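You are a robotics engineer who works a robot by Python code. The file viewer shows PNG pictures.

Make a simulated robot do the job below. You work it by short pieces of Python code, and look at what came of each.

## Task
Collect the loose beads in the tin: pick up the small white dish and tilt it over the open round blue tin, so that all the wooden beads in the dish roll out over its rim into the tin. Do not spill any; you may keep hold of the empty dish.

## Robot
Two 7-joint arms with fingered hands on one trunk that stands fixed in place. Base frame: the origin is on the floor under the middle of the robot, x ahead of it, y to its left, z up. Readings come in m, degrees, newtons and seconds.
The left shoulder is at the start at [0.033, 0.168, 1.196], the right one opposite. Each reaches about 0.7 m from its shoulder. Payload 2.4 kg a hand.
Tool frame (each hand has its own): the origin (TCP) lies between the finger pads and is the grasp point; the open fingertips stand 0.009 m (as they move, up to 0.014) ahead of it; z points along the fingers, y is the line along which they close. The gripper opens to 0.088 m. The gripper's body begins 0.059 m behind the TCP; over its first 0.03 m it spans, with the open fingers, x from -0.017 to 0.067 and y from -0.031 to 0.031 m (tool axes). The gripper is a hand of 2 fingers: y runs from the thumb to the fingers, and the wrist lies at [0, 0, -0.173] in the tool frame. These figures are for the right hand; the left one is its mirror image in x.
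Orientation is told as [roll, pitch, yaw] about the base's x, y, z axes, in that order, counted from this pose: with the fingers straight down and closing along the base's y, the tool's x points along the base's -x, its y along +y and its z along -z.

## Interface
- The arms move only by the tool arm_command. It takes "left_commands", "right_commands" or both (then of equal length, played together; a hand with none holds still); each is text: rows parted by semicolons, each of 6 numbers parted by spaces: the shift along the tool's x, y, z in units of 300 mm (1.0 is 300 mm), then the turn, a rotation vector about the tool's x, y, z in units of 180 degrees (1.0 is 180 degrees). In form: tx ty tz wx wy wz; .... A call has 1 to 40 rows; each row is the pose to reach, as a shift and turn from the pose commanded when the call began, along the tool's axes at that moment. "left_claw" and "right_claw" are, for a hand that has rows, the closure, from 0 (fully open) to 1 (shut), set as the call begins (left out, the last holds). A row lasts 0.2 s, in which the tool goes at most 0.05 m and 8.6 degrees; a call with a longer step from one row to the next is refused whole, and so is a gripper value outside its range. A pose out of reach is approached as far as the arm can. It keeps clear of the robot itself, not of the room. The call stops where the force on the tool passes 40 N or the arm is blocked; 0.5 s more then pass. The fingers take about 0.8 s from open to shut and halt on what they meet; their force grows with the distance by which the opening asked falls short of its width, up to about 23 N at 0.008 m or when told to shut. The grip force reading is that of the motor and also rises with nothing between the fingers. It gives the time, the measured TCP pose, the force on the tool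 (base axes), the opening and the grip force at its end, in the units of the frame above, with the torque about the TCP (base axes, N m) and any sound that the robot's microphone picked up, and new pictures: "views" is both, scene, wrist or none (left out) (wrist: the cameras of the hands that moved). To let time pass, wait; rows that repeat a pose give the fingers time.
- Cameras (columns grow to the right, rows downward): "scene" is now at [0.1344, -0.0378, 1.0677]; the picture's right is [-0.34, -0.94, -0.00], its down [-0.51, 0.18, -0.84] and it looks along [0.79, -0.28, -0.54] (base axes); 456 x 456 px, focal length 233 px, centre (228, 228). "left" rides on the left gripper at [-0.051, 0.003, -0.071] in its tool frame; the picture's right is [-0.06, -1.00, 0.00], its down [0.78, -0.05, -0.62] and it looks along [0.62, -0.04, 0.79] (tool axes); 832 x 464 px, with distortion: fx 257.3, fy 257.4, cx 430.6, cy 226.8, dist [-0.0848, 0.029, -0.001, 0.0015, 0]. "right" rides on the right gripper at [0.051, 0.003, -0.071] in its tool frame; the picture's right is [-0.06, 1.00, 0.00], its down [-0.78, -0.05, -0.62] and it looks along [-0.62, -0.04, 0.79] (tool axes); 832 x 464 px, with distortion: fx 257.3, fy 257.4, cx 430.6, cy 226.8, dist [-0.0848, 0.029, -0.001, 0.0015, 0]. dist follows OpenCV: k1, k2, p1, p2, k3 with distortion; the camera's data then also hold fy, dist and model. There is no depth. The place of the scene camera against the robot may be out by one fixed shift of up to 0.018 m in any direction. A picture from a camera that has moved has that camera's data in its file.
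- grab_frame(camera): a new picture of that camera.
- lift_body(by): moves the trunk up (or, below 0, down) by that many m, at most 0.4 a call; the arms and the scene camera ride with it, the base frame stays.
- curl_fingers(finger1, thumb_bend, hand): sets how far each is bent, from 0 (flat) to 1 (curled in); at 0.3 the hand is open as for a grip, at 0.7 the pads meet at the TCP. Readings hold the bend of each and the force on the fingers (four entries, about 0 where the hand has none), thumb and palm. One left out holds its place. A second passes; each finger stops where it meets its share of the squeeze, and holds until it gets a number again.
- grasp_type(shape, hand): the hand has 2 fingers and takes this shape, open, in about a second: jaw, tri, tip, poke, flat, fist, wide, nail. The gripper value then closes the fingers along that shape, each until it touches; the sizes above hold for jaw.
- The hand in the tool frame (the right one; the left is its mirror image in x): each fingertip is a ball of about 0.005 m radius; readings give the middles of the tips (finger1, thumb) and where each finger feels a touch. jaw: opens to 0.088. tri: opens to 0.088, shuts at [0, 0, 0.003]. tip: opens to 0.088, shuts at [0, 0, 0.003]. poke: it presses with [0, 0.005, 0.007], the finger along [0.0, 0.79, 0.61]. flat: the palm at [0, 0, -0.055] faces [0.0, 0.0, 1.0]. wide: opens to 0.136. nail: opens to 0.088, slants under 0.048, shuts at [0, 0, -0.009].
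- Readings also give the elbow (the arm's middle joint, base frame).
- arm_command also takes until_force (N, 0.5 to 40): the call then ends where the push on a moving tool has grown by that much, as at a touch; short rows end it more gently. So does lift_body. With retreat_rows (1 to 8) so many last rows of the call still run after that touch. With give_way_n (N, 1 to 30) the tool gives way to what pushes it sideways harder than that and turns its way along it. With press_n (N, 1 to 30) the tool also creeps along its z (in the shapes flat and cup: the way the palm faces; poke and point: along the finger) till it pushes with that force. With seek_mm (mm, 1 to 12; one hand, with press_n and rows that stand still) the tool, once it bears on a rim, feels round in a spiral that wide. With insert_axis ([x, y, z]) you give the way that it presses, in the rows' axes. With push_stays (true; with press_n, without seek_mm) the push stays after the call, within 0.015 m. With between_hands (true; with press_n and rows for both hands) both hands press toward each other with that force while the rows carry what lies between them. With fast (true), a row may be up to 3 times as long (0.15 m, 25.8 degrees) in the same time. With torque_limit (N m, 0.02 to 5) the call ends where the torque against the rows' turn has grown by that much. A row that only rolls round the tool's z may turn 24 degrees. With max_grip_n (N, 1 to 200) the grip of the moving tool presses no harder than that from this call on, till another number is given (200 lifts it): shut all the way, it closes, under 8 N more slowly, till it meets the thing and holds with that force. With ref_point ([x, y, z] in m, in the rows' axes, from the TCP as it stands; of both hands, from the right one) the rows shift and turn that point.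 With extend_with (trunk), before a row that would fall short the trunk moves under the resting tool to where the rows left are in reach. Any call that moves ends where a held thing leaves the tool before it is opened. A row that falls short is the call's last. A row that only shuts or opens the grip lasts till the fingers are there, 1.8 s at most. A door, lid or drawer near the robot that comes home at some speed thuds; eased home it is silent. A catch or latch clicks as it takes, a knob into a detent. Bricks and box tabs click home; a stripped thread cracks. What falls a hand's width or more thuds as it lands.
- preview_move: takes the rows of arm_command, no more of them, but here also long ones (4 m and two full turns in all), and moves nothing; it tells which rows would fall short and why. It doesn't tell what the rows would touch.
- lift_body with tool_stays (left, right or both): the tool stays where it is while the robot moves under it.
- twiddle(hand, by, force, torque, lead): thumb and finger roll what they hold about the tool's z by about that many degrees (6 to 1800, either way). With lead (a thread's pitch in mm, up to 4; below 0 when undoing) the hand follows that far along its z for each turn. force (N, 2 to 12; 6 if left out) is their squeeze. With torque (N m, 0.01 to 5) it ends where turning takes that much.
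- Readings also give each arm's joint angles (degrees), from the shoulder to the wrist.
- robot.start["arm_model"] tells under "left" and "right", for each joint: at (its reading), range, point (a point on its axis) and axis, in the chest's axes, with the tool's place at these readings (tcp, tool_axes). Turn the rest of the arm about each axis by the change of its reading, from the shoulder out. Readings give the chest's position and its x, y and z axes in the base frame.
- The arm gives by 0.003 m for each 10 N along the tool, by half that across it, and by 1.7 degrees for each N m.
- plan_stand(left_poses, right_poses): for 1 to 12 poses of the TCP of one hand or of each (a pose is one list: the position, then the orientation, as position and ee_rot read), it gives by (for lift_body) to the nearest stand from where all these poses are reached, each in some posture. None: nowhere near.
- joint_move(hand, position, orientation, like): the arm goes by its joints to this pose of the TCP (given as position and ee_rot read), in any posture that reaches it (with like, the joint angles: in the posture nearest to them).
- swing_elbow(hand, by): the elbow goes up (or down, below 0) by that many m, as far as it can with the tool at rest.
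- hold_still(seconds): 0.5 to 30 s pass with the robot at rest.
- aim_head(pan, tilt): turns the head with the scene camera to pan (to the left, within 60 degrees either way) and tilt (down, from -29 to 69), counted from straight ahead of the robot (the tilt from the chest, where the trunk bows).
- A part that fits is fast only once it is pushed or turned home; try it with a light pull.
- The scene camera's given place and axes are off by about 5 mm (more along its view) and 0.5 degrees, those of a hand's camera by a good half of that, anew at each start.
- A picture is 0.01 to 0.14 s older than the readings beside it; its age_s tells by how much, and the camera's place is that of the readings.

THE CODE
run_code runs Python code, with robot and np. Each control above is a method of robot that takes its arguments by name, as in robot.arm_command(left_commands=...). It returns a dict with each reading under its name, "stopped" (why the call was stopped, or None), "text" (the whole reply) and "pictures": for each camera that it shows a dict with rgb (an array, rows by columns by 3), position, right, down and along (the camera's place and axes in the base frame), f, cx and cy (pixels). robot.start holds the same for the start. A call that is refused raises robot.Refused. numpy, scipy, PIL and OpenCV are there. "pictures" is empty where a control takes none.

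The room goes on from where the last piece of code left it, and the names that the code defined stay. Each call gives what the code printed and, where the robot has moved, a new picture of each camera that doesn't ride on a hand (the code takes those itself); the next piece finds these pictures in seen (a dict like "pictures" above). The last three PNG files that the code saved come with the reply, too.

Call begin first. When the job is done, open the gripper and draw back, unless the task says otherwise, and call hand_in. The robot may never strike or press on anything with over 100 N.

Request:
begin()

```text
The code runs in /workdir/runs/start0.
time: 0.0
left_position: [0.3548, -0.0445, 1.1919]
left_ee_rot: [0.1, 0.2, 0.0]
left_force: [-1.0, 1.0, -0.1]
left_wrist_torque: [0.04, -0.01, -0.02]
left_width: 0.0878
left_gripper_force: 0.0
left_shape: jaw
left_bend: [0.3, 0.3]
left_finger forces: [0.0, 0.1, 0.0, 0.0, 0.0, 0.1]
left_fingertips: [[-0.0005, 0.0487, 0.0024], [-0.001, -0.0506, 0.003]]
left_joint angles: [103.6, 7.3, -66.5, 86.2, -80.4, 115.1, -6.7]
left_elbow: [0.2972, 0.1766, 1.2561]
right_position: [0.3528, -0.3475, 1.1813]
right_ee_rot: [0.0, 0.1, 0.0]
right_force: [-0.5, 0.1, 0.4]
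right_wrist_torque: [0.0, -0.02, 0.0]
right_width: 0.0881
right_gripper_force: 0.1
right_shape: jaw
right_bend: [0.3, 0.3]
right_finger forces: [0.1, 0.0, 0.0, 0.0, 0.0, 0.1]
right_fingertips: [[-0.0012, 0.0489, 0.0044], [0.0002, -0.0483, 0.0026]]
right_joint angles: [118.3, 71.3, -87.7, 93.6, -79.7, 115.4, 114.8]
right_elbow: [0.1379, -0.4162, 1.246]
trunk travel left (down, up): [-0.425, 0.425]
chest position: [0.017, -0.0022, 1.1965]
chest axes: [[0.9984, 0.0001, -0.0568], [0.0, 1.0, 0.0016], [0.0568, -0.0016, 0.9984]]
head pan, tilt: [-19.6, 32.3]
at 0 s; pictures: scene
```

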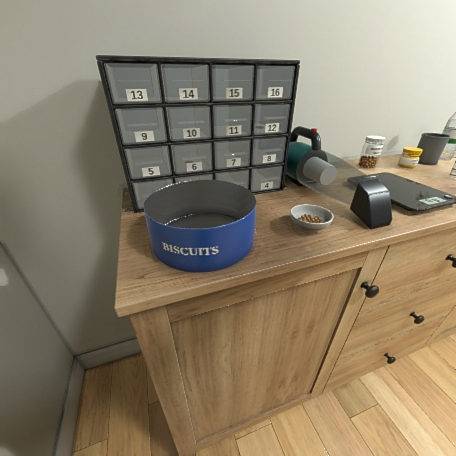

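```python
from PIL import Image
import cv2, json
print(robot.start.keys())
print(robot.start["arm_model"])
def save(p,name,scale=1):
    im=Image.fromarray(np.asarray(p['rgb']).astype(np.uint8))
    if scale!=1: im=im.resize((int(im.width*scale),int(im.height*scale)),Image.LANCZOS)
    im.save(name)
def grab(c):
    r=robot.grab_frame(camera=c)
    return r['pictures'][c]
P0={}
for c in ['scene','left','right']:
    p=grab(c); P0[c]=p
    print(c,{k:v for k,v in p.items() if k!='rgb'})
    save(p,c+'.png',2.5 if c=='scene' else 1.5)
```

```text
dict_keys(['stopped', 'text', 'time', 'left_position', 'left_ee_rot', 'left_force', 'left_wrist_torque', 'left_width', 'left_gripper_force', 'left_shape', 'left_bend', 'left_finger forces', 'left_fingertips', 'left_joint angles', 'left_elbow', 'right_position', 'right_ee_rot', 'right_force', 'right_wrist_torque', 'right_width', 'right_gripper_force', 'right_shape', 'right_bend', 'right_finger forces', 'right_fingertips', 'right_joint angles', 'right_elbow', 'trunk travel left (down, up)', 'chest position', 'chest axes', 'head pan, tilt', 'pictures', 'arm_model'])
{'left': {'at': [103.63, 7.26, -66.45, 86.19, -80.35, 115.12, -6.74], 'range': [[-66.0, 170.0], [-23.0, 147.0], [-147.0, 147.0], [2.0, 144.0], [-164.0, 164.0], [-115.0, 115.0], [-172.0, 172.0]], 'point': [[0.016, 0.1057, 0.0001], [0.016, 0.1698, 0.0], [0.0941, 0.18, 0.0192], [0.2769, 0.179, 0.0754], [0.3098, 0.1124, 0.1157], [0.3235, -0.04, 0.189], [0.3267, -0.0402, 0.1341]], 'axis': [[-0.0001, -1.0, 0.0016], [-0.2388, 0.0016, 0.9711], [-0.9633, -0.1266, -0.2367], [0.2679, -0.3978, -0.8775], [-0.081, 0.8983, -0.4319], [0.9914, 0.1175, 0.0585], [-0.0591, 0.0022, 0.9982]], 'slides': [False, False, False, False, False, False, False], 'tcp': [0.3337, -0.0404, 0.0162], 'tool_axes':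 [[-0.9982, -0.0001, -0.0591], [0.0, 1.0, -0.0022], [0.0591, -0.0022, -0.9982]]}, 'right': {'at': [118.26, 71.34, -87.7, 93.63, -79.66, 115.36, 114.77], 'range': [[-66.0, 170.0], [-23.0, 147.0], [-147.0, 147.0], [2.0, 144.0], [-164.0, 164.0], [-115.0, 115.0], [-172.0, 172.0]], 'point': [[0.016, -0.1018, 0.0004], [0.0159, -0.1659, 0.0005], [0.0388, -0.2427, 0.013], [0.1143, -0.4132, 0.0555], [0.1868, -0.4083, 0.0985], [0.3216, -0.3439, 0.1792], [0.3248, -0.344, 0.1242]], 'axis': [[-0.0001, -1.0, 0.0016], [0.4765, -0.0015, -0.8792], [0.2812, -0.9472, 0.154], [-0.5095, -0.0114, 0.8604], [0.7938, 0.3797, 0.4751], [-0.4181, 0.908, -0.027], [0.0591, -0.0025, -0.9982]], 'slides': [False, False, False, False, False, False, False], 'tcp': [0.3318, -0.3443, 0.0064], 'tool_axes': [[-0.9983, -0.0001, -0.0591], [0.0001, 1.0, -0.0025], [0.0591, -0.0025, -0.9982]]}}
scene {'position': array([ 0.1344, -0.0378,  1.0677]), 'right': array([-3.352e-01, -9.421e-01, -4.000e-04]), 'down': array([-0.506 ,  0.1804, -0.8434]), 'along': array([ 0.7947, -0.2825, -0.5372]), 'f': 232.9, 'cx': 228.0, 'cy': 228.0, 'age_s': 0.044}
left {'position': array([ 0.4066, -0.0417,  1.2627]), 'right': array([ 0.0609, -0.9982, -0.0018]), 'down': array([-0.7837, -0.0489,  0.6192]), 'along': array([-0.6182, -0.0364, -0.7851]), 'f': 257.3, 'cx': 430.6, 'cy': 226.8, 'fy': 257.4, 'dist': array([-0.0848,  0.029 , -0.001 ,  0.0015,  0.    ]), 'model': 'radial', 'age_s': 0.054}
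right {'position': array([ 0.3032, -0.3445,  1.2515]), 'right': array([ 6.200e-02,  9.981e-01, -3.000e-04]), 'down': array([ 0.7853, -0.0487,  0.6172]), 'along': array([ 0.616 , -0.0385, -0.7868]), 'f': 257.3, 'cx': 430.6, 'cy': 226.8, 'fy': 257.4, 'dist': array([-0.0848,  0.029 , -0.001 ,  0.0015,  0.    ]), 'model': 'radial', 'age_s': 0.033}
at 0 s; pictures: scene.png, left.png, right.png
```

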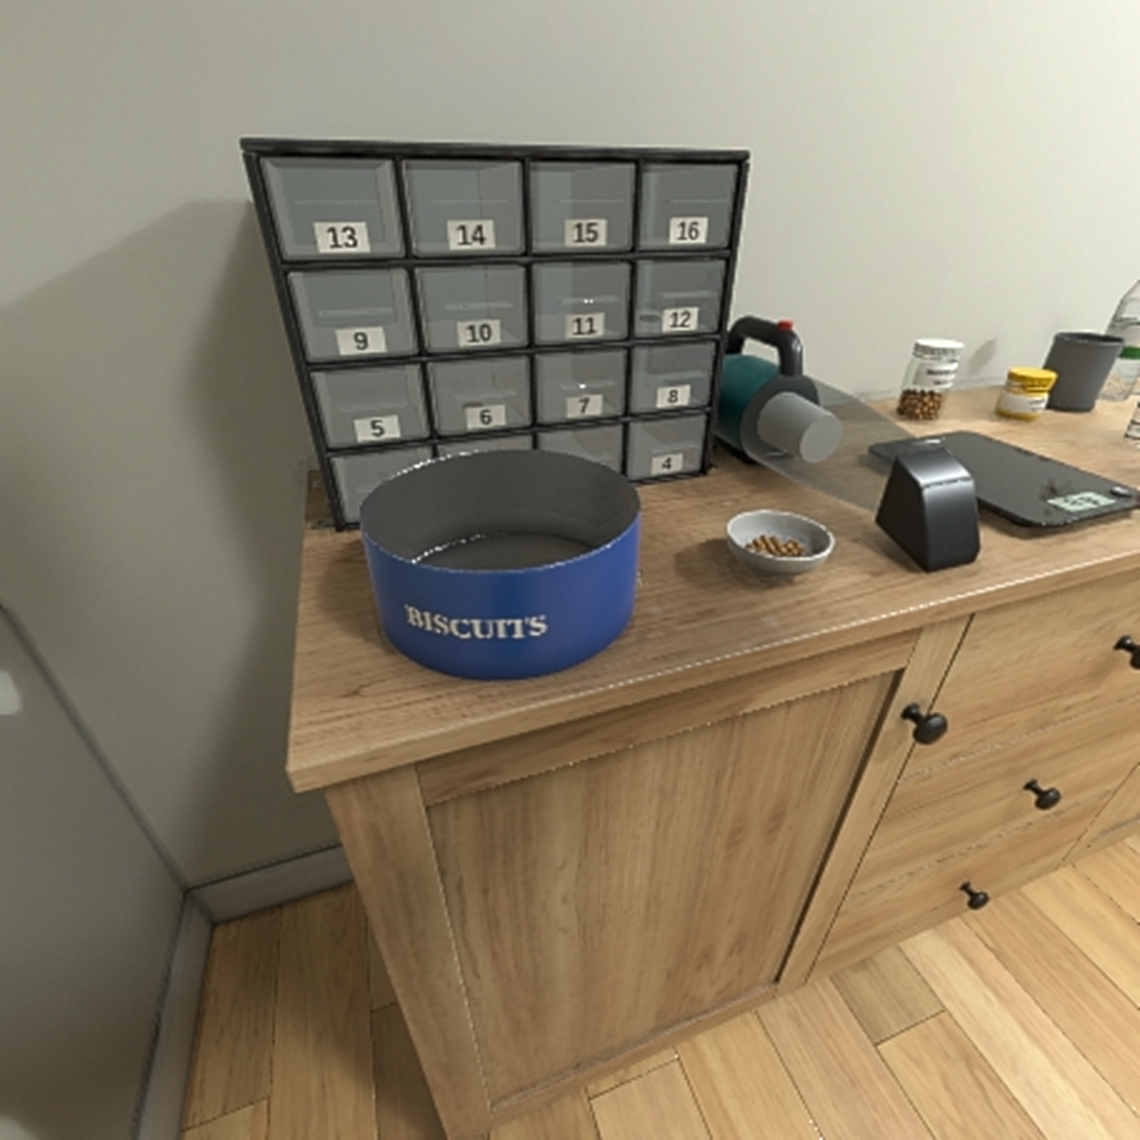

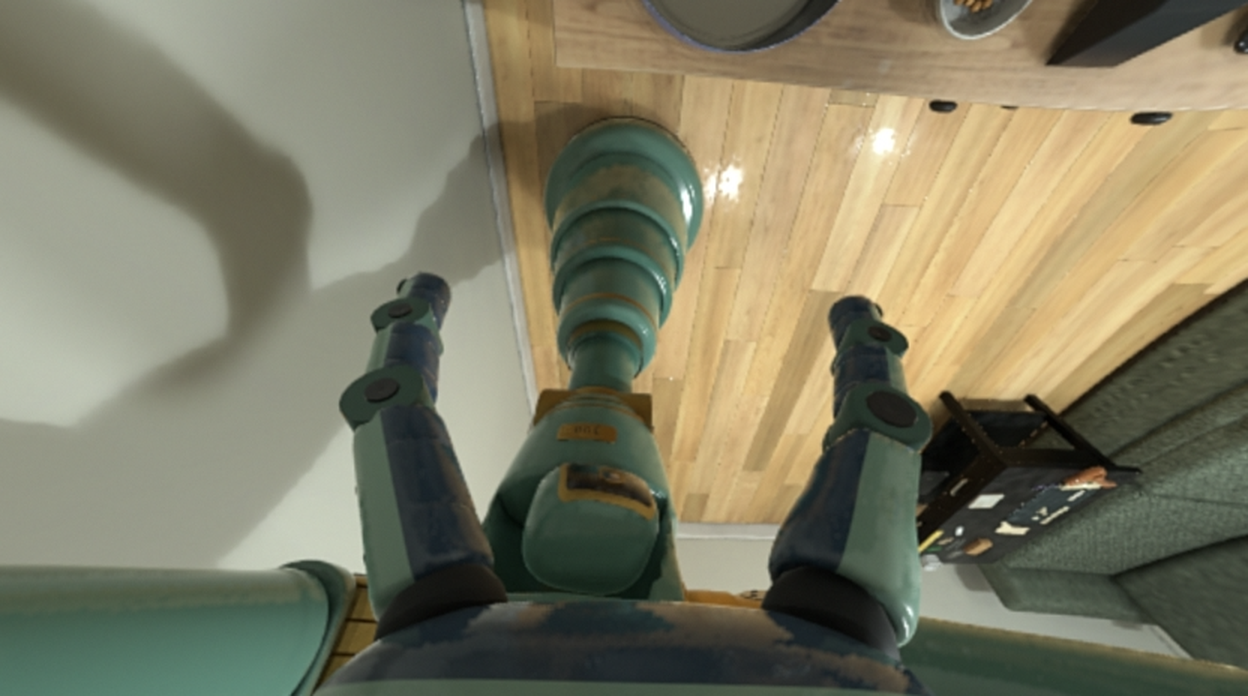

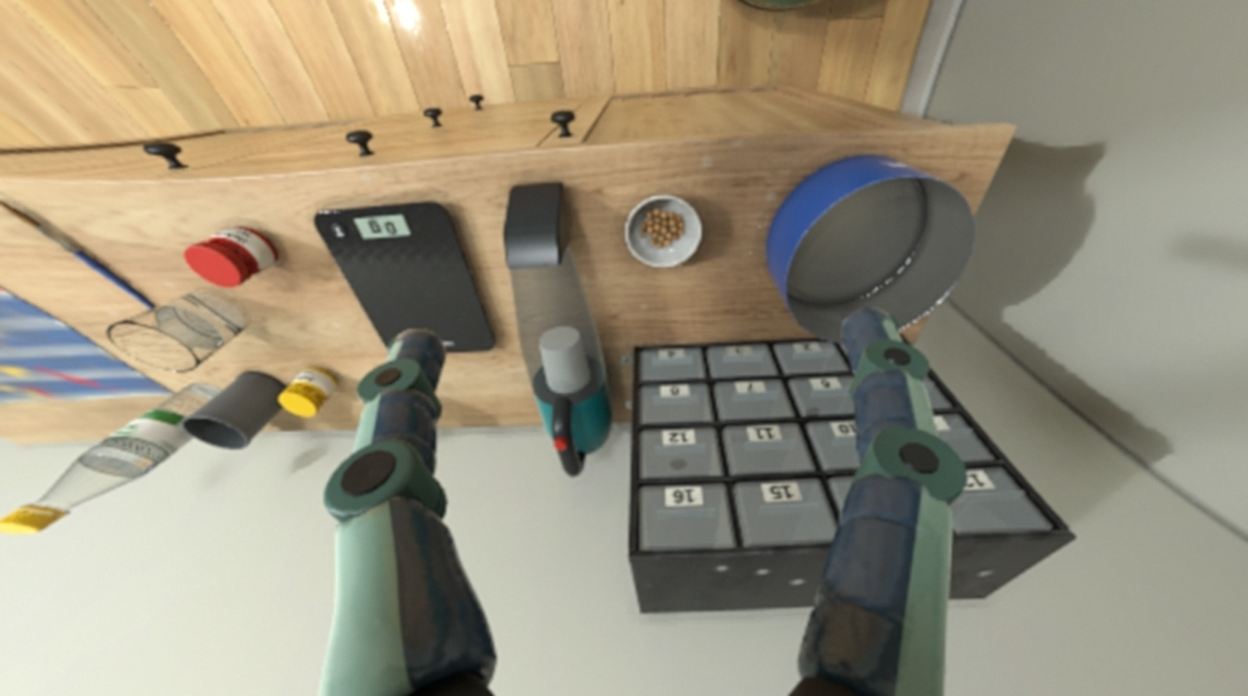

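```python
from scipy.spatial.transform import Rotation as Rot
from scipy.optimize import least_squares
def Kd(p):
    K=np.array([[p['f'],0,p['cx']],[0,p.get('fy',p['f']),p['cy']],[0,0,1.]])
    d=np.array(p.get('dist',np.zeros(5)),float)
    return K,d
def ray(p,u,v):
    K,d=Kd(p)
    xy=cv2.undistortPointsIter(np.array([[[u,v]]],float),K,d,None,None,(cv2.TERM_CRITERIA_COUNT|cv2.TERM_CRITERIA_EPS,100,1e-9))[0,0]
    r=xy[0]*np.array(p['right'])+xy[1]*np.array(p['down'])+np.array(p['along'])
    return np.array(p['position']),r/np.linalg.norm(r)
def proj(p,X):
    X=np.atleast_2d(X)-np.array(p['position'])
    M=np.array([p['right'],p['down'],p['along']])
    c=X@M.T
    K,d=Kd(p)
    uv,_=cv2.projectPoints(c.reshape(-1,1,3),np.zeros(3),np.zeros(3),K,d)
    return uv.reshape(-1,2)
def tri(*obs):
    A=np.zeros((3,3));b=np.zeros(3);rs=[]
    for p,u,v in obs:
        o,r=ray(p,u,v);M=np.eye(3)-np.outer(r,r);A+=M;b+=M@o;rs.append((o,r))
    X=np.linalg.solve(A,b)
    return X,[np.linalg.norm(np.cross(X-o,r)) for o,r in rs]
def onz(p,u,v,z):
    o,r=ray(p,u,v);return o+r*(z-o[2])/r[2]
S,Rr,L=P0['scene'],P0['right'],P0['left']
np.set_printoptions(precision=4,suppress=True)
print('dish',tri((S,779/2.5,545/2.5),(Rr,663/1.5,229/1.5),(L,972/1.5,2/1.5)))
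print('corner',tri((S,288/2.5,770/2.5),(Rr,1015/1.5,124/1.5),(L,556/1.5,67/1.5)))
print('cab top right',tri((S,749/2.5,151/2.5),(Rr,630/1.5,553/1.5)))
print('cab top left',tri((S,241/2.5,140/2.5),(Rr,1073/1.5,537/1.5)))
print('cab bot right',tri((S,708/2.5,474/2.5),(Rr,636/1.5,346/1.5)))
print('vac',tri((S,977/2.5,560/2.5),(Rr,512/1.5,186/1.5)))
print('vac',tri((S,928/2.5,572/2.5),(Rr,562/1.5,183/1.5),(L,1048/1.5,64/1.5)))
def crop(p,box,name,scale):
    im=Image.fromarray(np.asarray(p['rgb']).astype(np.uint8)).crop(box)
    im=im.resize((int(im.width*scale),int(im.height*scale)),Image.BICUBIC); im.save(name)
crop(S,(270,180,350,250),'a.png',12)
crop(Rr,(400,110,490,200),'b.png',10)
```

```text
dish (array([ 0.4654, -0.3325,  0.8287]), [np.float64(0.0036167345482118066), np.float64(0.009057223428402464), np.float64(0.0101613790634079)])
corner (array([0.386 , 0.0433, 0.8036]), [np.float64(0.005520372276717042), np.float64(0.0008498361995075399), np.float64(0.004768005519898164)])
cab top right (array([ 0.6556, -0.3823,  1.1037]), [np.float64(0.002401375505964471), np.float64(0.002401375505964343)])
cab top left (array([0.6614, 0.0089, 1.1037]), [np.float64(0.0030395757600688612), np.float64(0.0030395757600687186)])
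cab bot right (array([ 0.6546, -0.3832,  0.8109]), [np.float64(0.00334440053871099), np.float64(0.003344400538710661)])
vac (array([ 0.418 , -0.5046,  0.8087]), [np.float64(0.0019347249103696625), np.float64(0.0019347249103697053)])
vac (array([ 0.4197, -0.4474,  0.8056]), [np.float64(0.005917814165581588), np.float64(0.0020341308922374158), np.float64(0.00485389702899364)])
at 0 s; pictures: a.png, b.png
```

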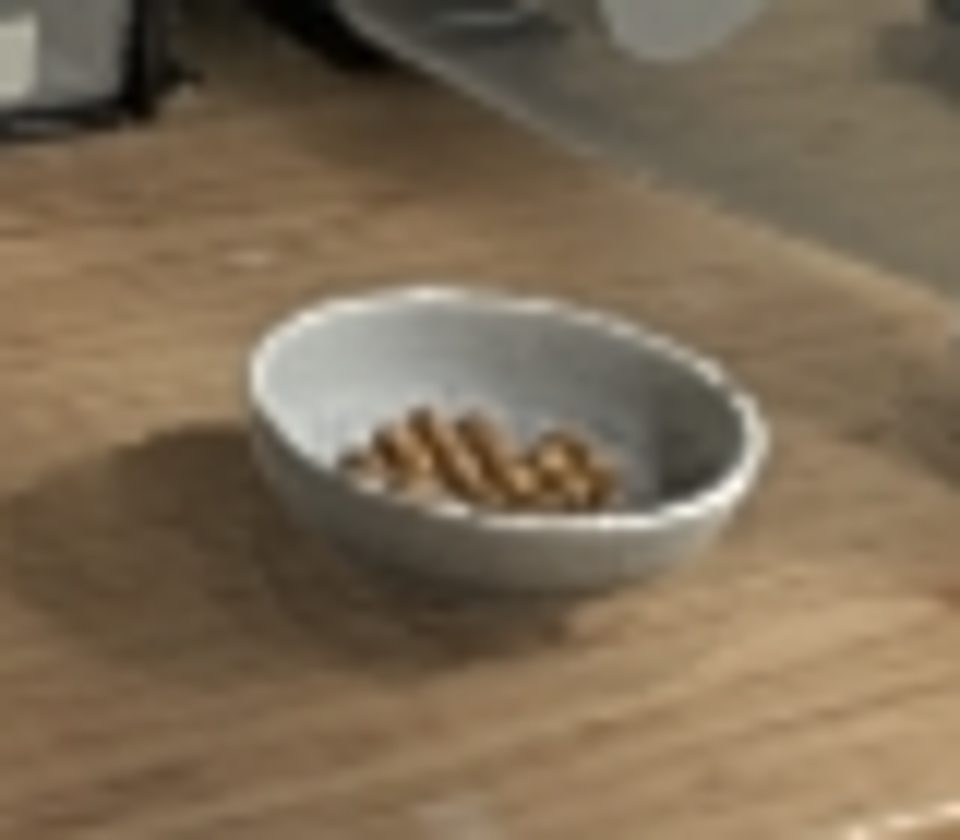

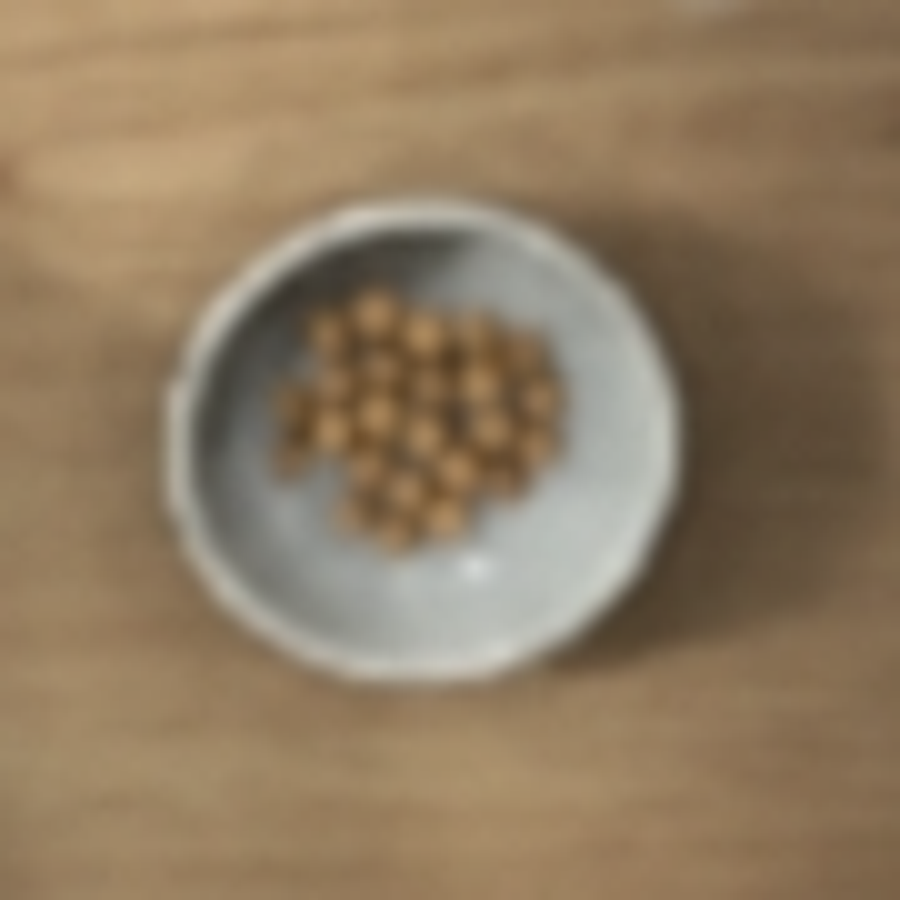

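```python
R0=np.diag([-1.,1,-1])
def R_of(e): return Rot.from_euler('xyz',e,degrees=True).as_matrix()@R0
def e_of(R): return Rot.from_matrix(R@R0.T).as_euler('xyz',degrees=True)
last=dict(robot.start)
def upd(r):
    for k,v in r.items():
        if k not in('pictures',): last[k]=v
    return r
def pose(h): return np.array(last[h+'_position'],float),R_of(last[h+'_ee_rot'])
def show(h='right'):
    print('t',last['time'],'stopped',last.get('stopped'),{k[len(h)+1:]:last[k] for k in last if k.startswith(h+'_')})
def rows_for(h,poses):
    p0,Rm=pose(h); out=[]
    for p,R in poses:
        t=Rm.T@(np.array(p)-p0)/0.3
        w=Rot.from_matrix(Rm.T@R).as_rotvec()/np.pi
        out.append(' '.join('%.5f'%x for x in list(t)+list(w)))
    return '; '.join(out)
def interp(p0,Ra,p1,Rb,step=0.03,ang=6,ease=False,n=None):
    rv=Rot.from_matrix(Ra.T@Rb).as_rotvec()
    if n is None:
        n=max(1,int(np.ceil(max(np.linalg.norm(p1-p0)/step,np.degrees(np.linalg.norm(rv))/ang)*(1.57 if ease else 1))))
    out=[]
    for i in range(1,n+1):
        s=i/n
        if ease: s=0.5-0.5*np.cos(np.pi*s)
        out.append((p0+s*(p1-p0),Ra@Rot.from_rotvec(rv*s).as_matrix()))
    return out
def play(h,poses,**kw):
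    r=robot.arm_command(**{h+'_commands':rows_for(h,poses)},**kw); upd(r)
    if r['stopped']: print('STOPPED',r['stopped'])
    return r
def goto(h,p,R=None,step=0.03,ang=6,ease=False,**kw):
    p0,Ra=pose(h)
    if R is None:R=Ra
    return play(h,interp(p0,Ra,np.array(p,float),R,step,ang,ease),**kw)
def prev(h,poses):
    return robot.preview_move(**{h+'_commands':rows_for(h,poses)})['text']
r=upd(robot.lift_body(by=-0.10)); print(r['text'])
r=upd(robot.aim_head(pan=-30,tilt=15))
save(r['pictures']['scene'],'a.png',2)
P1={c:grab(c) for c in ['left','right']}
save(P1['right'],'b.png',1.5)
```

```text
time: 1.9
left_position: [0.3546, -0.0435, 1.092]
left_ee_rot: [0.1, 0.2, 0.0]
left_force: [0.4, -0.6, 0.8]
left_wrist_torque: [-0.02, 0.01, 0.0]
left_width: 0.0878
left_gripper_force: 0.0
left_shape: jaw
left_bend: [0.3, 0.3]
left_finger forces: [0.0, 0.1, 0.0, 0.1, 0.0, 0.0]
left_fingertips: [[-0.0005, 0.0487, 0.0024], [-0.001, -0.0506, 0.003]]
left_joint angles: [108.1, 8.5, -68.6, 89.2, -77.1, 112.9, -4.3]
left_elbow: [0.3078, 0.1849, 1.1672]
right_position: [0.3529, -0.3488, 1.0819]
right_ee_rot: [0.1, 0.1, 0.0]
right_force: [-0.8, 0.5, 0.1]
right_wrist_torque: [0.02, -0.01, -0.01]
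right_width: 0.0881
right_gripper_force: 0.1
right_shape: jaw
right_bend: [0.3, 0.3]
right_finger forces: [0.0, 0.1, 0.0, 0.0, 0.1, 0.0]
right_fingertips: [[-0.0012, 0.0489, 0.0044], [0.0002, -0.0496, 0.0025]]
right_joint angles: [123.8, 73.4, -90.4, 96.6, -78.3, 115.2, 115.7]
right_elbow: [0.1354, -0.4188, 1.1435]
trunk travel left (down, up): [-0.325, 0.525]
chest position: [0.029, -0.0027, 1.0975]
chest axes: [[0.9948, 0.0002, -0.1021], [0.0, 1.0, 0.0016], [0.1021, -0.0016, 0.9948]]
head pan, tilt: [-19.6, 32.3]
at 3 s; pictures: scene, a.png, b.png
```

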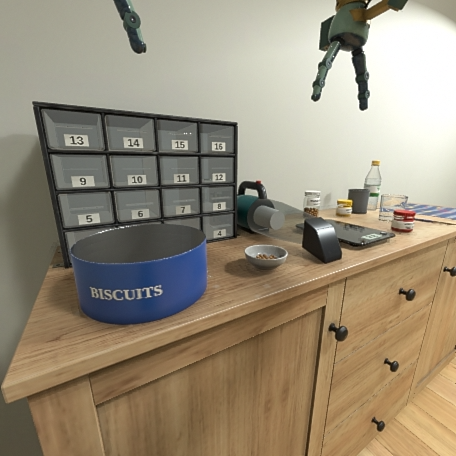

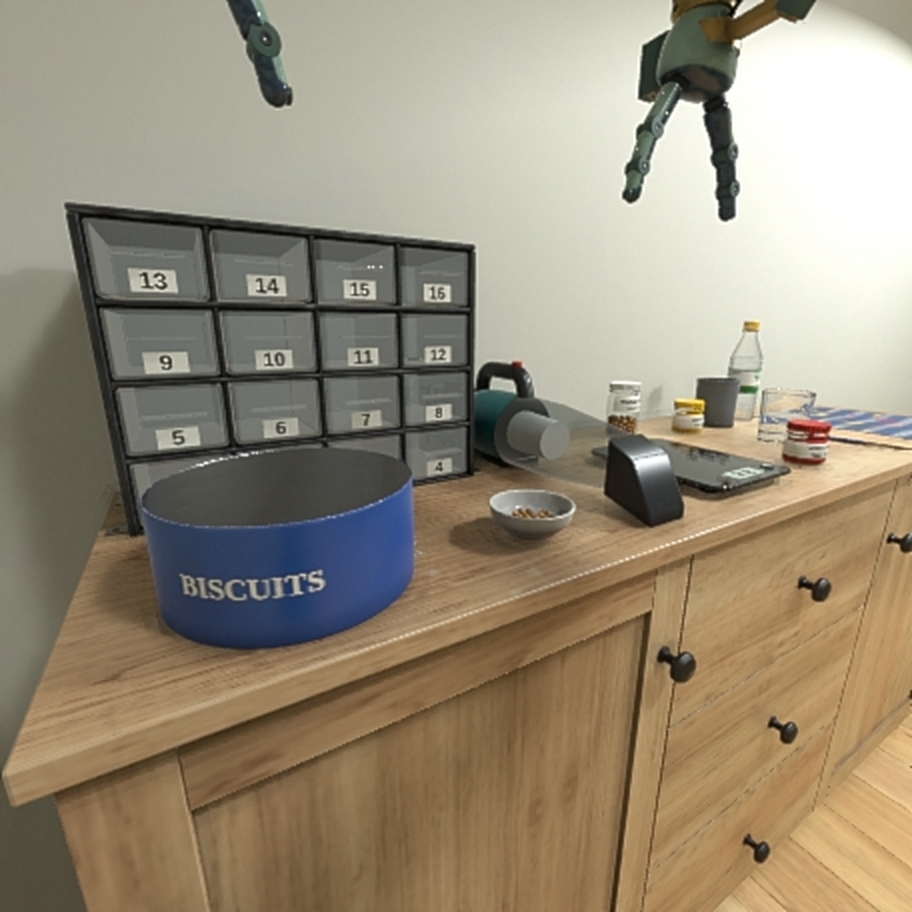

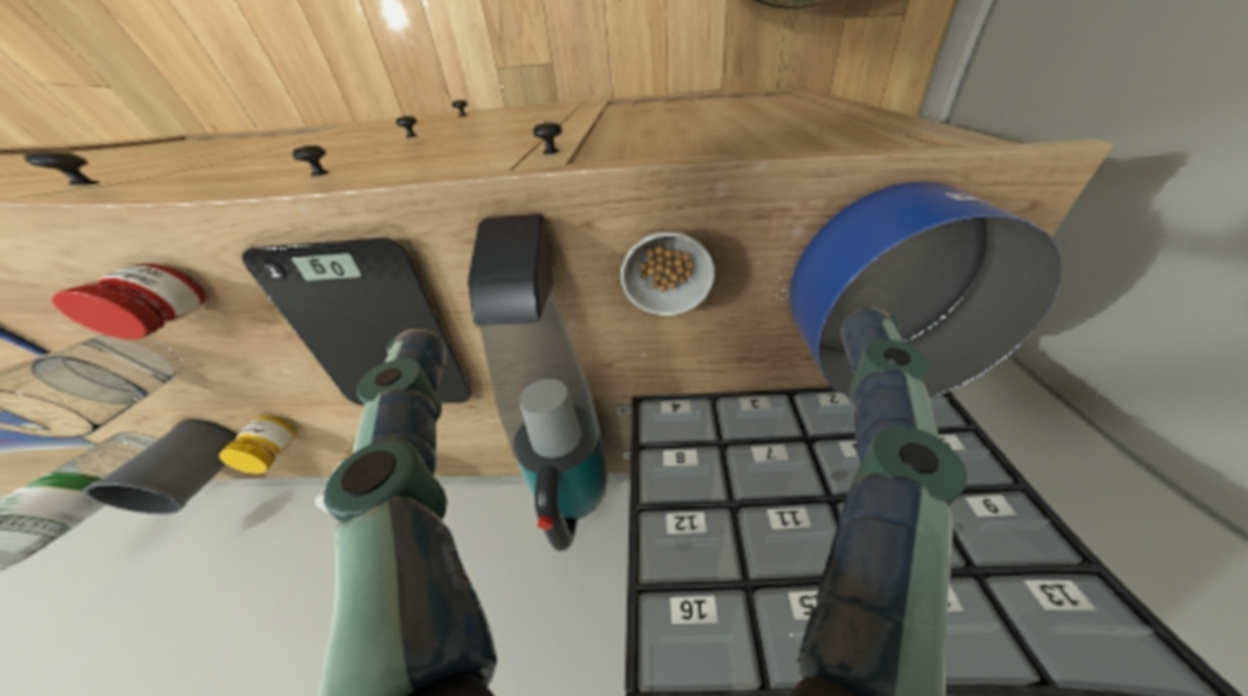

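```python
S1=seen['scene']
p,R=pose('right')
r=play('right',[(p,R)]*6,right_claw=1.0,views='both'); show()
save(r['pictures']['right'],'a.png',1.5)
crop(r['pictures']['scene'],(290,0,420,130),'b.png',7)
r=play('right',[(p,R)]*6,right_claw=0.7,views='both'); show()
save(r['pictures']['right'],'c.png',1.5)
```

```text
t 9.7 stopped None {'position': [0.3527, -0.3471, 1.0829], 'ee_rot': [0.1, 0.1, 0.0], 'force': [-0.3, -0.1, -0.9], 'wrist_torque': [0.02, -0.04, -0.03], 'width': 0.0, 'gripper_force': 23.4, 'shape': 'jaw', 'bend': [0.72, 0.74], 'finger forces': [0.1, 0.0, 0.0, 0.0, 0.1, 0.1], 'fingertips': [[0.0001, 0.0019, 0.0041], [-0.0002, 0.0, -0.0008]], 'joint angles': [123.8, 73.5, -90.2, 97.1, -78.0, 115.3, 116.2], 'elbow': [0.1354, -0.4188, 1.1435], 'mean force': [-0.12, 0.01, 0.02]}
t 11.0 stopped None {'position': [0.3516, -0.3467, 1.0804], 'ee_rot': [0.1, 0.1, 0.0], 'force': [0.0, 0.2, 0.5], 'wrist_torque': [0.03, -0.02, -0.01], 'width': 0.0253, 'gripper_force': 0.0, 'shape': 'jaw', 'bend': [0.58, 0.58], 'finger forces': [0.0, 0.0, 0.1, 0.0, 0.0, 0.0], 'fingertips': [[0.0001, 0.0182, 0.0038], [0.0, -0.0196, 0.0025]], 'joint angles': [123.7, 73.6, -90.3, 96.9, -78.2, 115.2, 115.9], 'elbow': [0.1342, -0.4203, 1.1445], 'mean force': [-0.22, 0.18, -0.14]}
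at 11 s; pictures: scene, a.png, b.png, c.png
```

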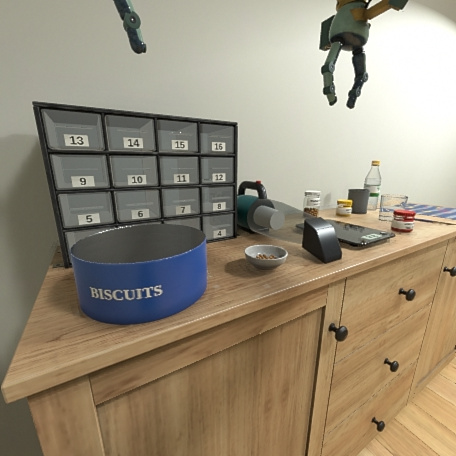

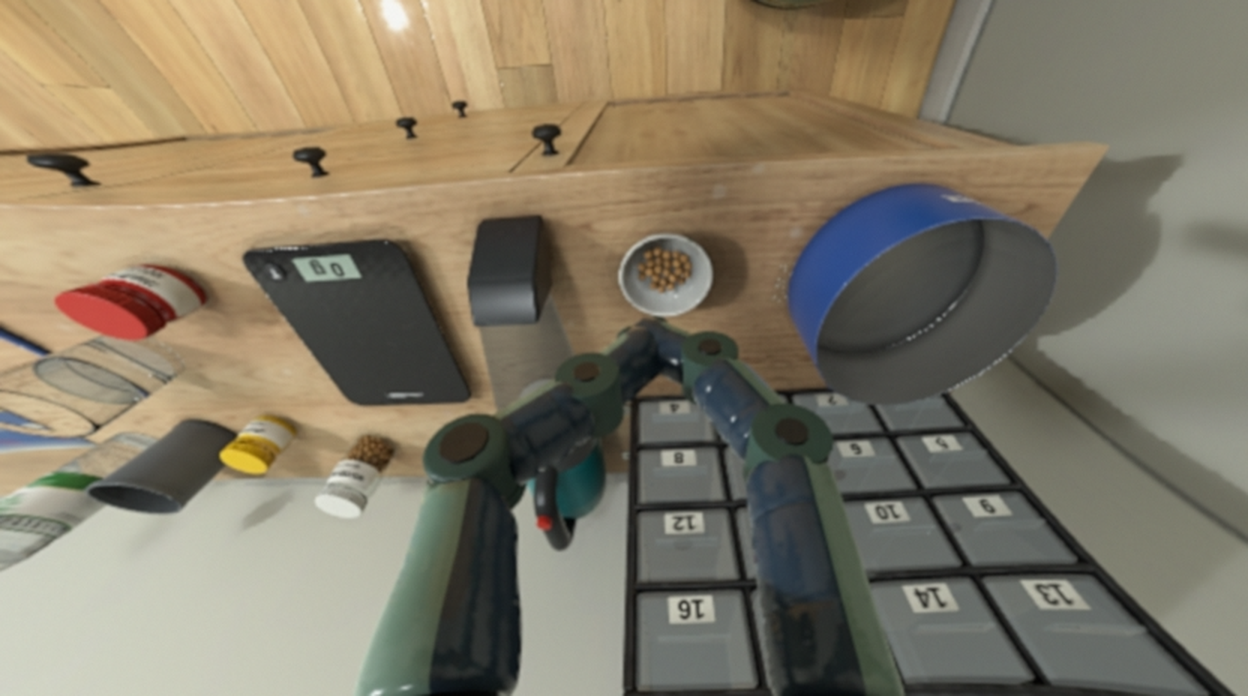

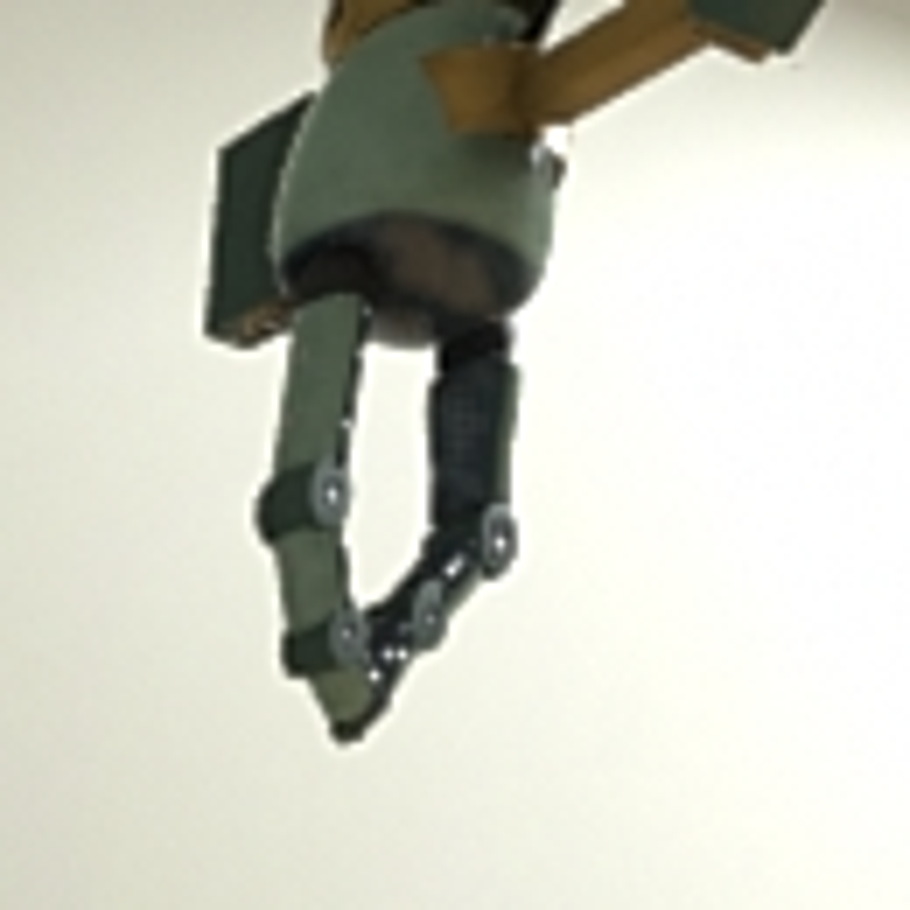

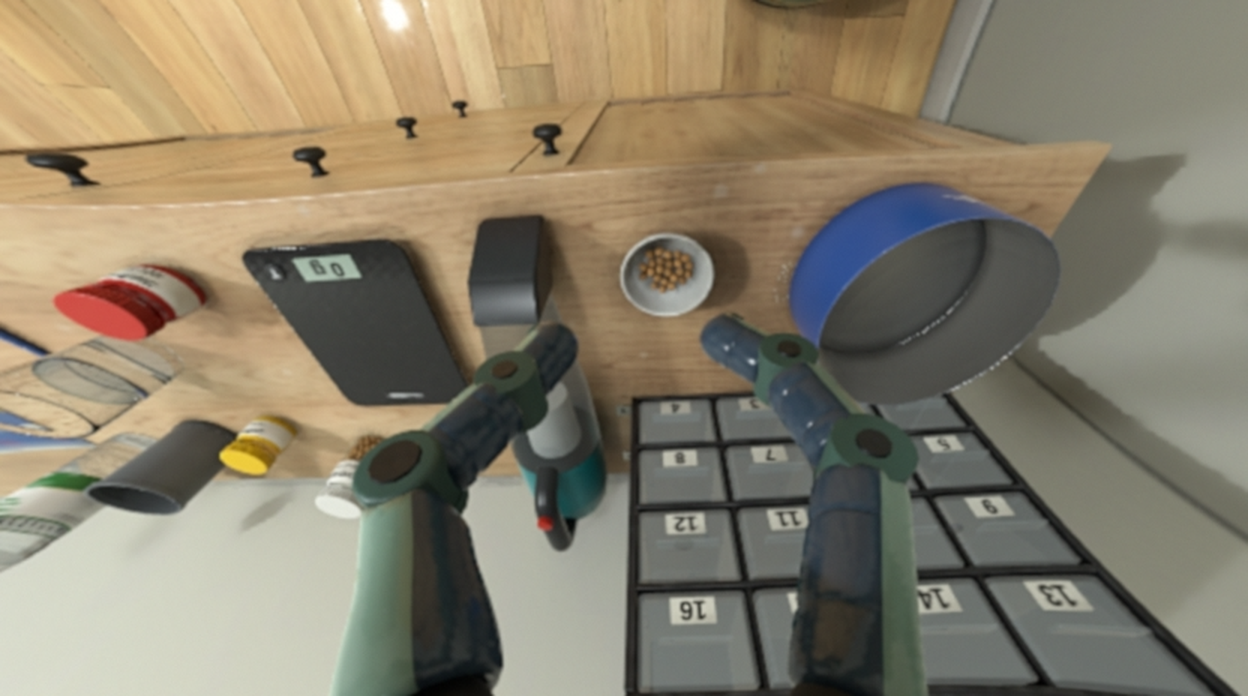

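```python
V=[P0['right'],P1['right']]
r=goto('right',[0.42,-0.335,0.96],R_of([0,0,0]),right_claw=0.0,views='wrist'); show()
V.append(grab('right')); save(V[-1],'a.png',1.5)
r=goto('right',[0.46,-0.335,0.92],R_of([0,0,0]),views='wrist'); show()
V.append(grab('right')); save(V[-1],'b.png',1.5)
r=goto('right',[0.41,-0.335,0.90],R_of([0,-35,0]),views='wrist'); show()
V.append(grab('right')); save(V[-1],'c.png',1.5)
```

```text
t 12.5 stopped None {'position': [0.4213, -0.336, 0.9602], 'ee_rot': [0.1, 0.1, 0.0], 'force': [0.0, -0.3, 0.6], 'wrist_torque': [0.02, 0.01, 0.01], 'width': 0.0869, 'gripper_force': 0.0, 'shape': 'jaw', 'bend': [0.29, 0.31], 'finger forces': [0.0, 0.0, 0.1, 0.1, 0.0, 0.0], 'fingertips': [[0.0003, 0.0498, 0.0027], [-0.0001, -0.0508, 0.0034]], 'joint angles': [106.0, 66.5, -95.8, 89.0, -86.0, 93.7, 112.5], 'elbow': [0.1739, -0.4059, 1.1171], 'mean force': [-0.22, 0.18, -0.14]}
t 13.3 stopped None {'position': [0.4583, -0.336, 0.9204], 'ee_rot': [0.0, -0.2, 0.1], 'force': [0.3, 0.2, 0.9], 'wrist_torque': [0.01, -0.04, 0.04], 'width': 0.0869, 'gripper_force': 0.0, 'shape': 'jaw', 'bend': [0.29, 0.31], 'finger forces': [0.1, 0.0, 0.0, 0.1, 0.1, 0.1], 'fingertips': [[0.0003, 0.0498, 0.0027], [-0.0001, -0.0508, 0.0034]], 'joint angles': [100.1, 58.9, -96.8, 77.1, -87.4, 87.2, 108.0], 'elbow': [0.2072, -0.3846, 1.1073], 'mean force': [-0.22, 0.18, -0.14]}
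t 14.9 stopped None {'position': [0.4106, -0.3347, 0.9001], 'ee_rot': [-0.4, -35.0, 0.2], 'force': [0.4, 0.2, -0.7], 'wrist_torque': [-0.03, 0.03, -0.01], 'width': 0.0869, 'gripper_force': 0.1, 'shape': 'jaw', 'bend': [0.29, 0.31], 'finger forces': [0.0, 0.0, 0.1, 0.1, 0.1, 0.1], 'fingertips': [[0.0003, 0.0498, 0.0027], [-0.0001, -0.0508, 0.0034]], 'joint angles': [91.3, 87.2, -97.1, 118.3, -118.8, 51.6, 131.4], 'elbow': [0.0862, -0.4329, 1.0894], 'mean force': [-0.22, 0.18, -0.14]}
at 15 s; pictures: scene, a.png, b.png, c.png
```

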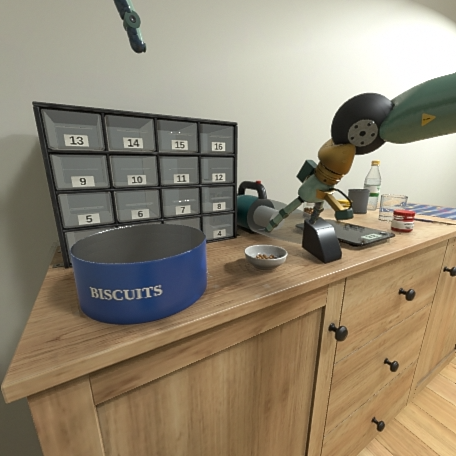

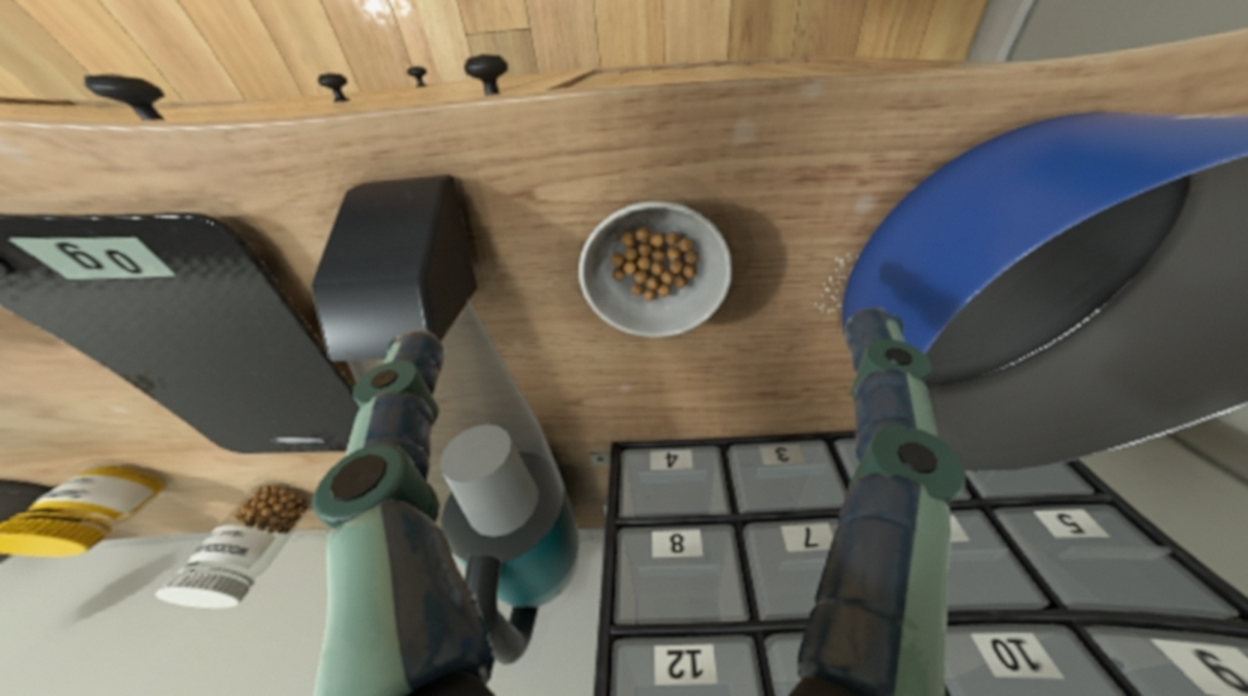

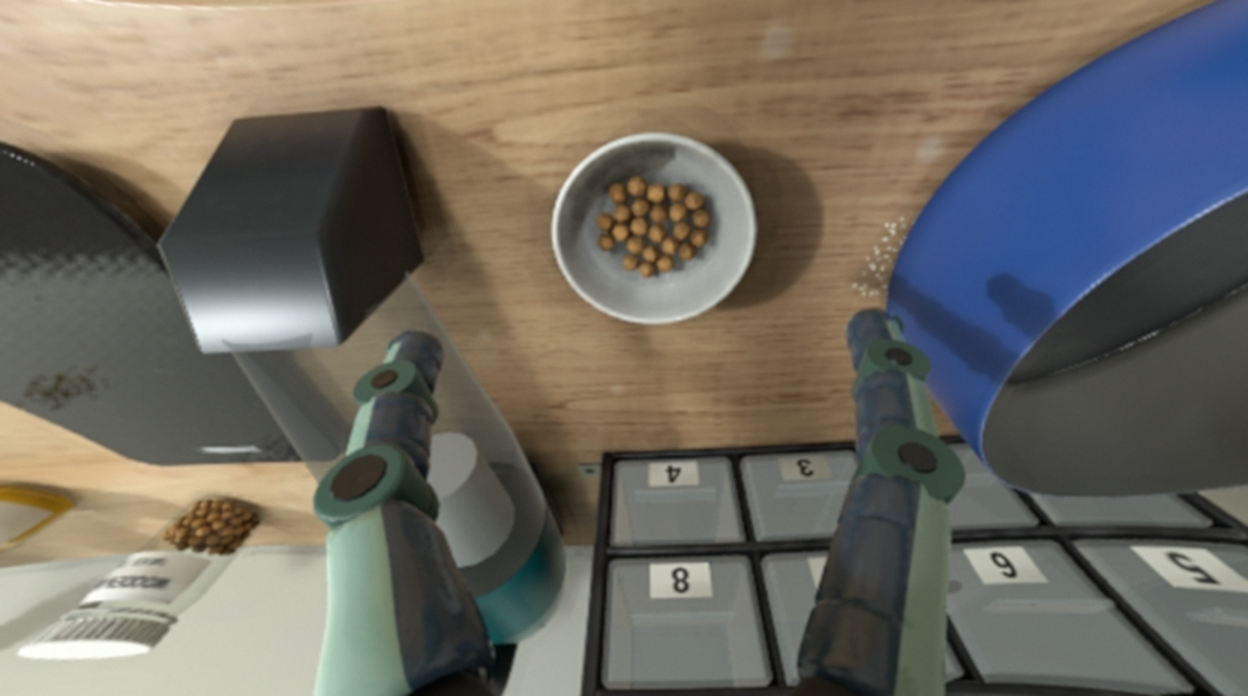

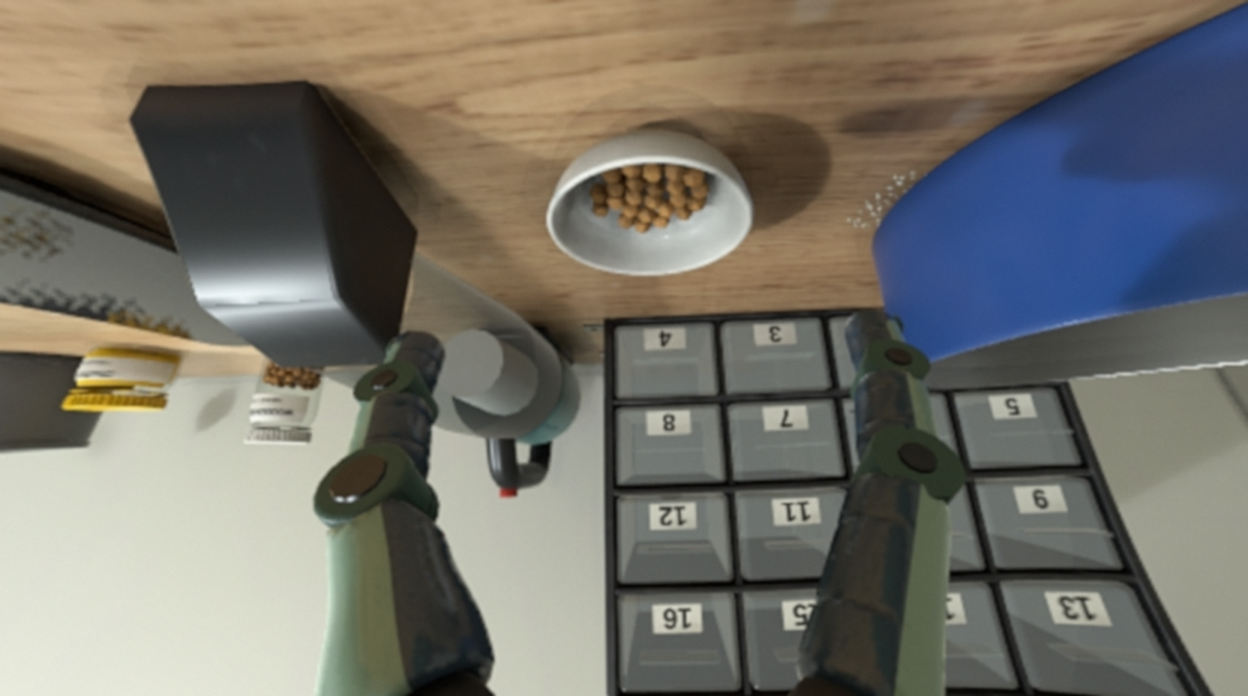

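```python
r=goto('right',[0.405,-0.335,0.865],R_of([0,-58,0]),views='wrist'); show()
V.append(grab('right')); save(V[-1],'a.png',1.5)
crop(V[3],(350,70,520,230),'b.png',6)
crop(V[4],(350,70,520,200),'c.png',6)
```

```text
t 18.3 stopped None {'position': [0.4046, -0.3335, 0.8638], 'ee_rot': [-0.2, -57.9, 0.0], 'force': [0.7, -0.2, 0.6], 'wrist_torque': [0.0, 0.01, 0.01], 'width': 0.0869, 'gripper_force': 0.1, 'shape': 'jaw', 'bend': [0.29, 0.31], 'finger forces': [0.1, 0.0, 0.1, 0.0, 0.0, 0.0], 'fingertips': [[0.0003, 0.0498, 0.0027], [-0.0001, -0.0508, 0.0034]], 'joint angles': [-11.1, 41.5, 17.7, 122.0, -144.0, 50.7, 101.8], 'elbow': [0.0129, -0.3562, 0.8968], 'mean force': [-0.22, 0.18, -0.14]}
at 19 s; pictures: scene, a.png, b.png, c.png
```

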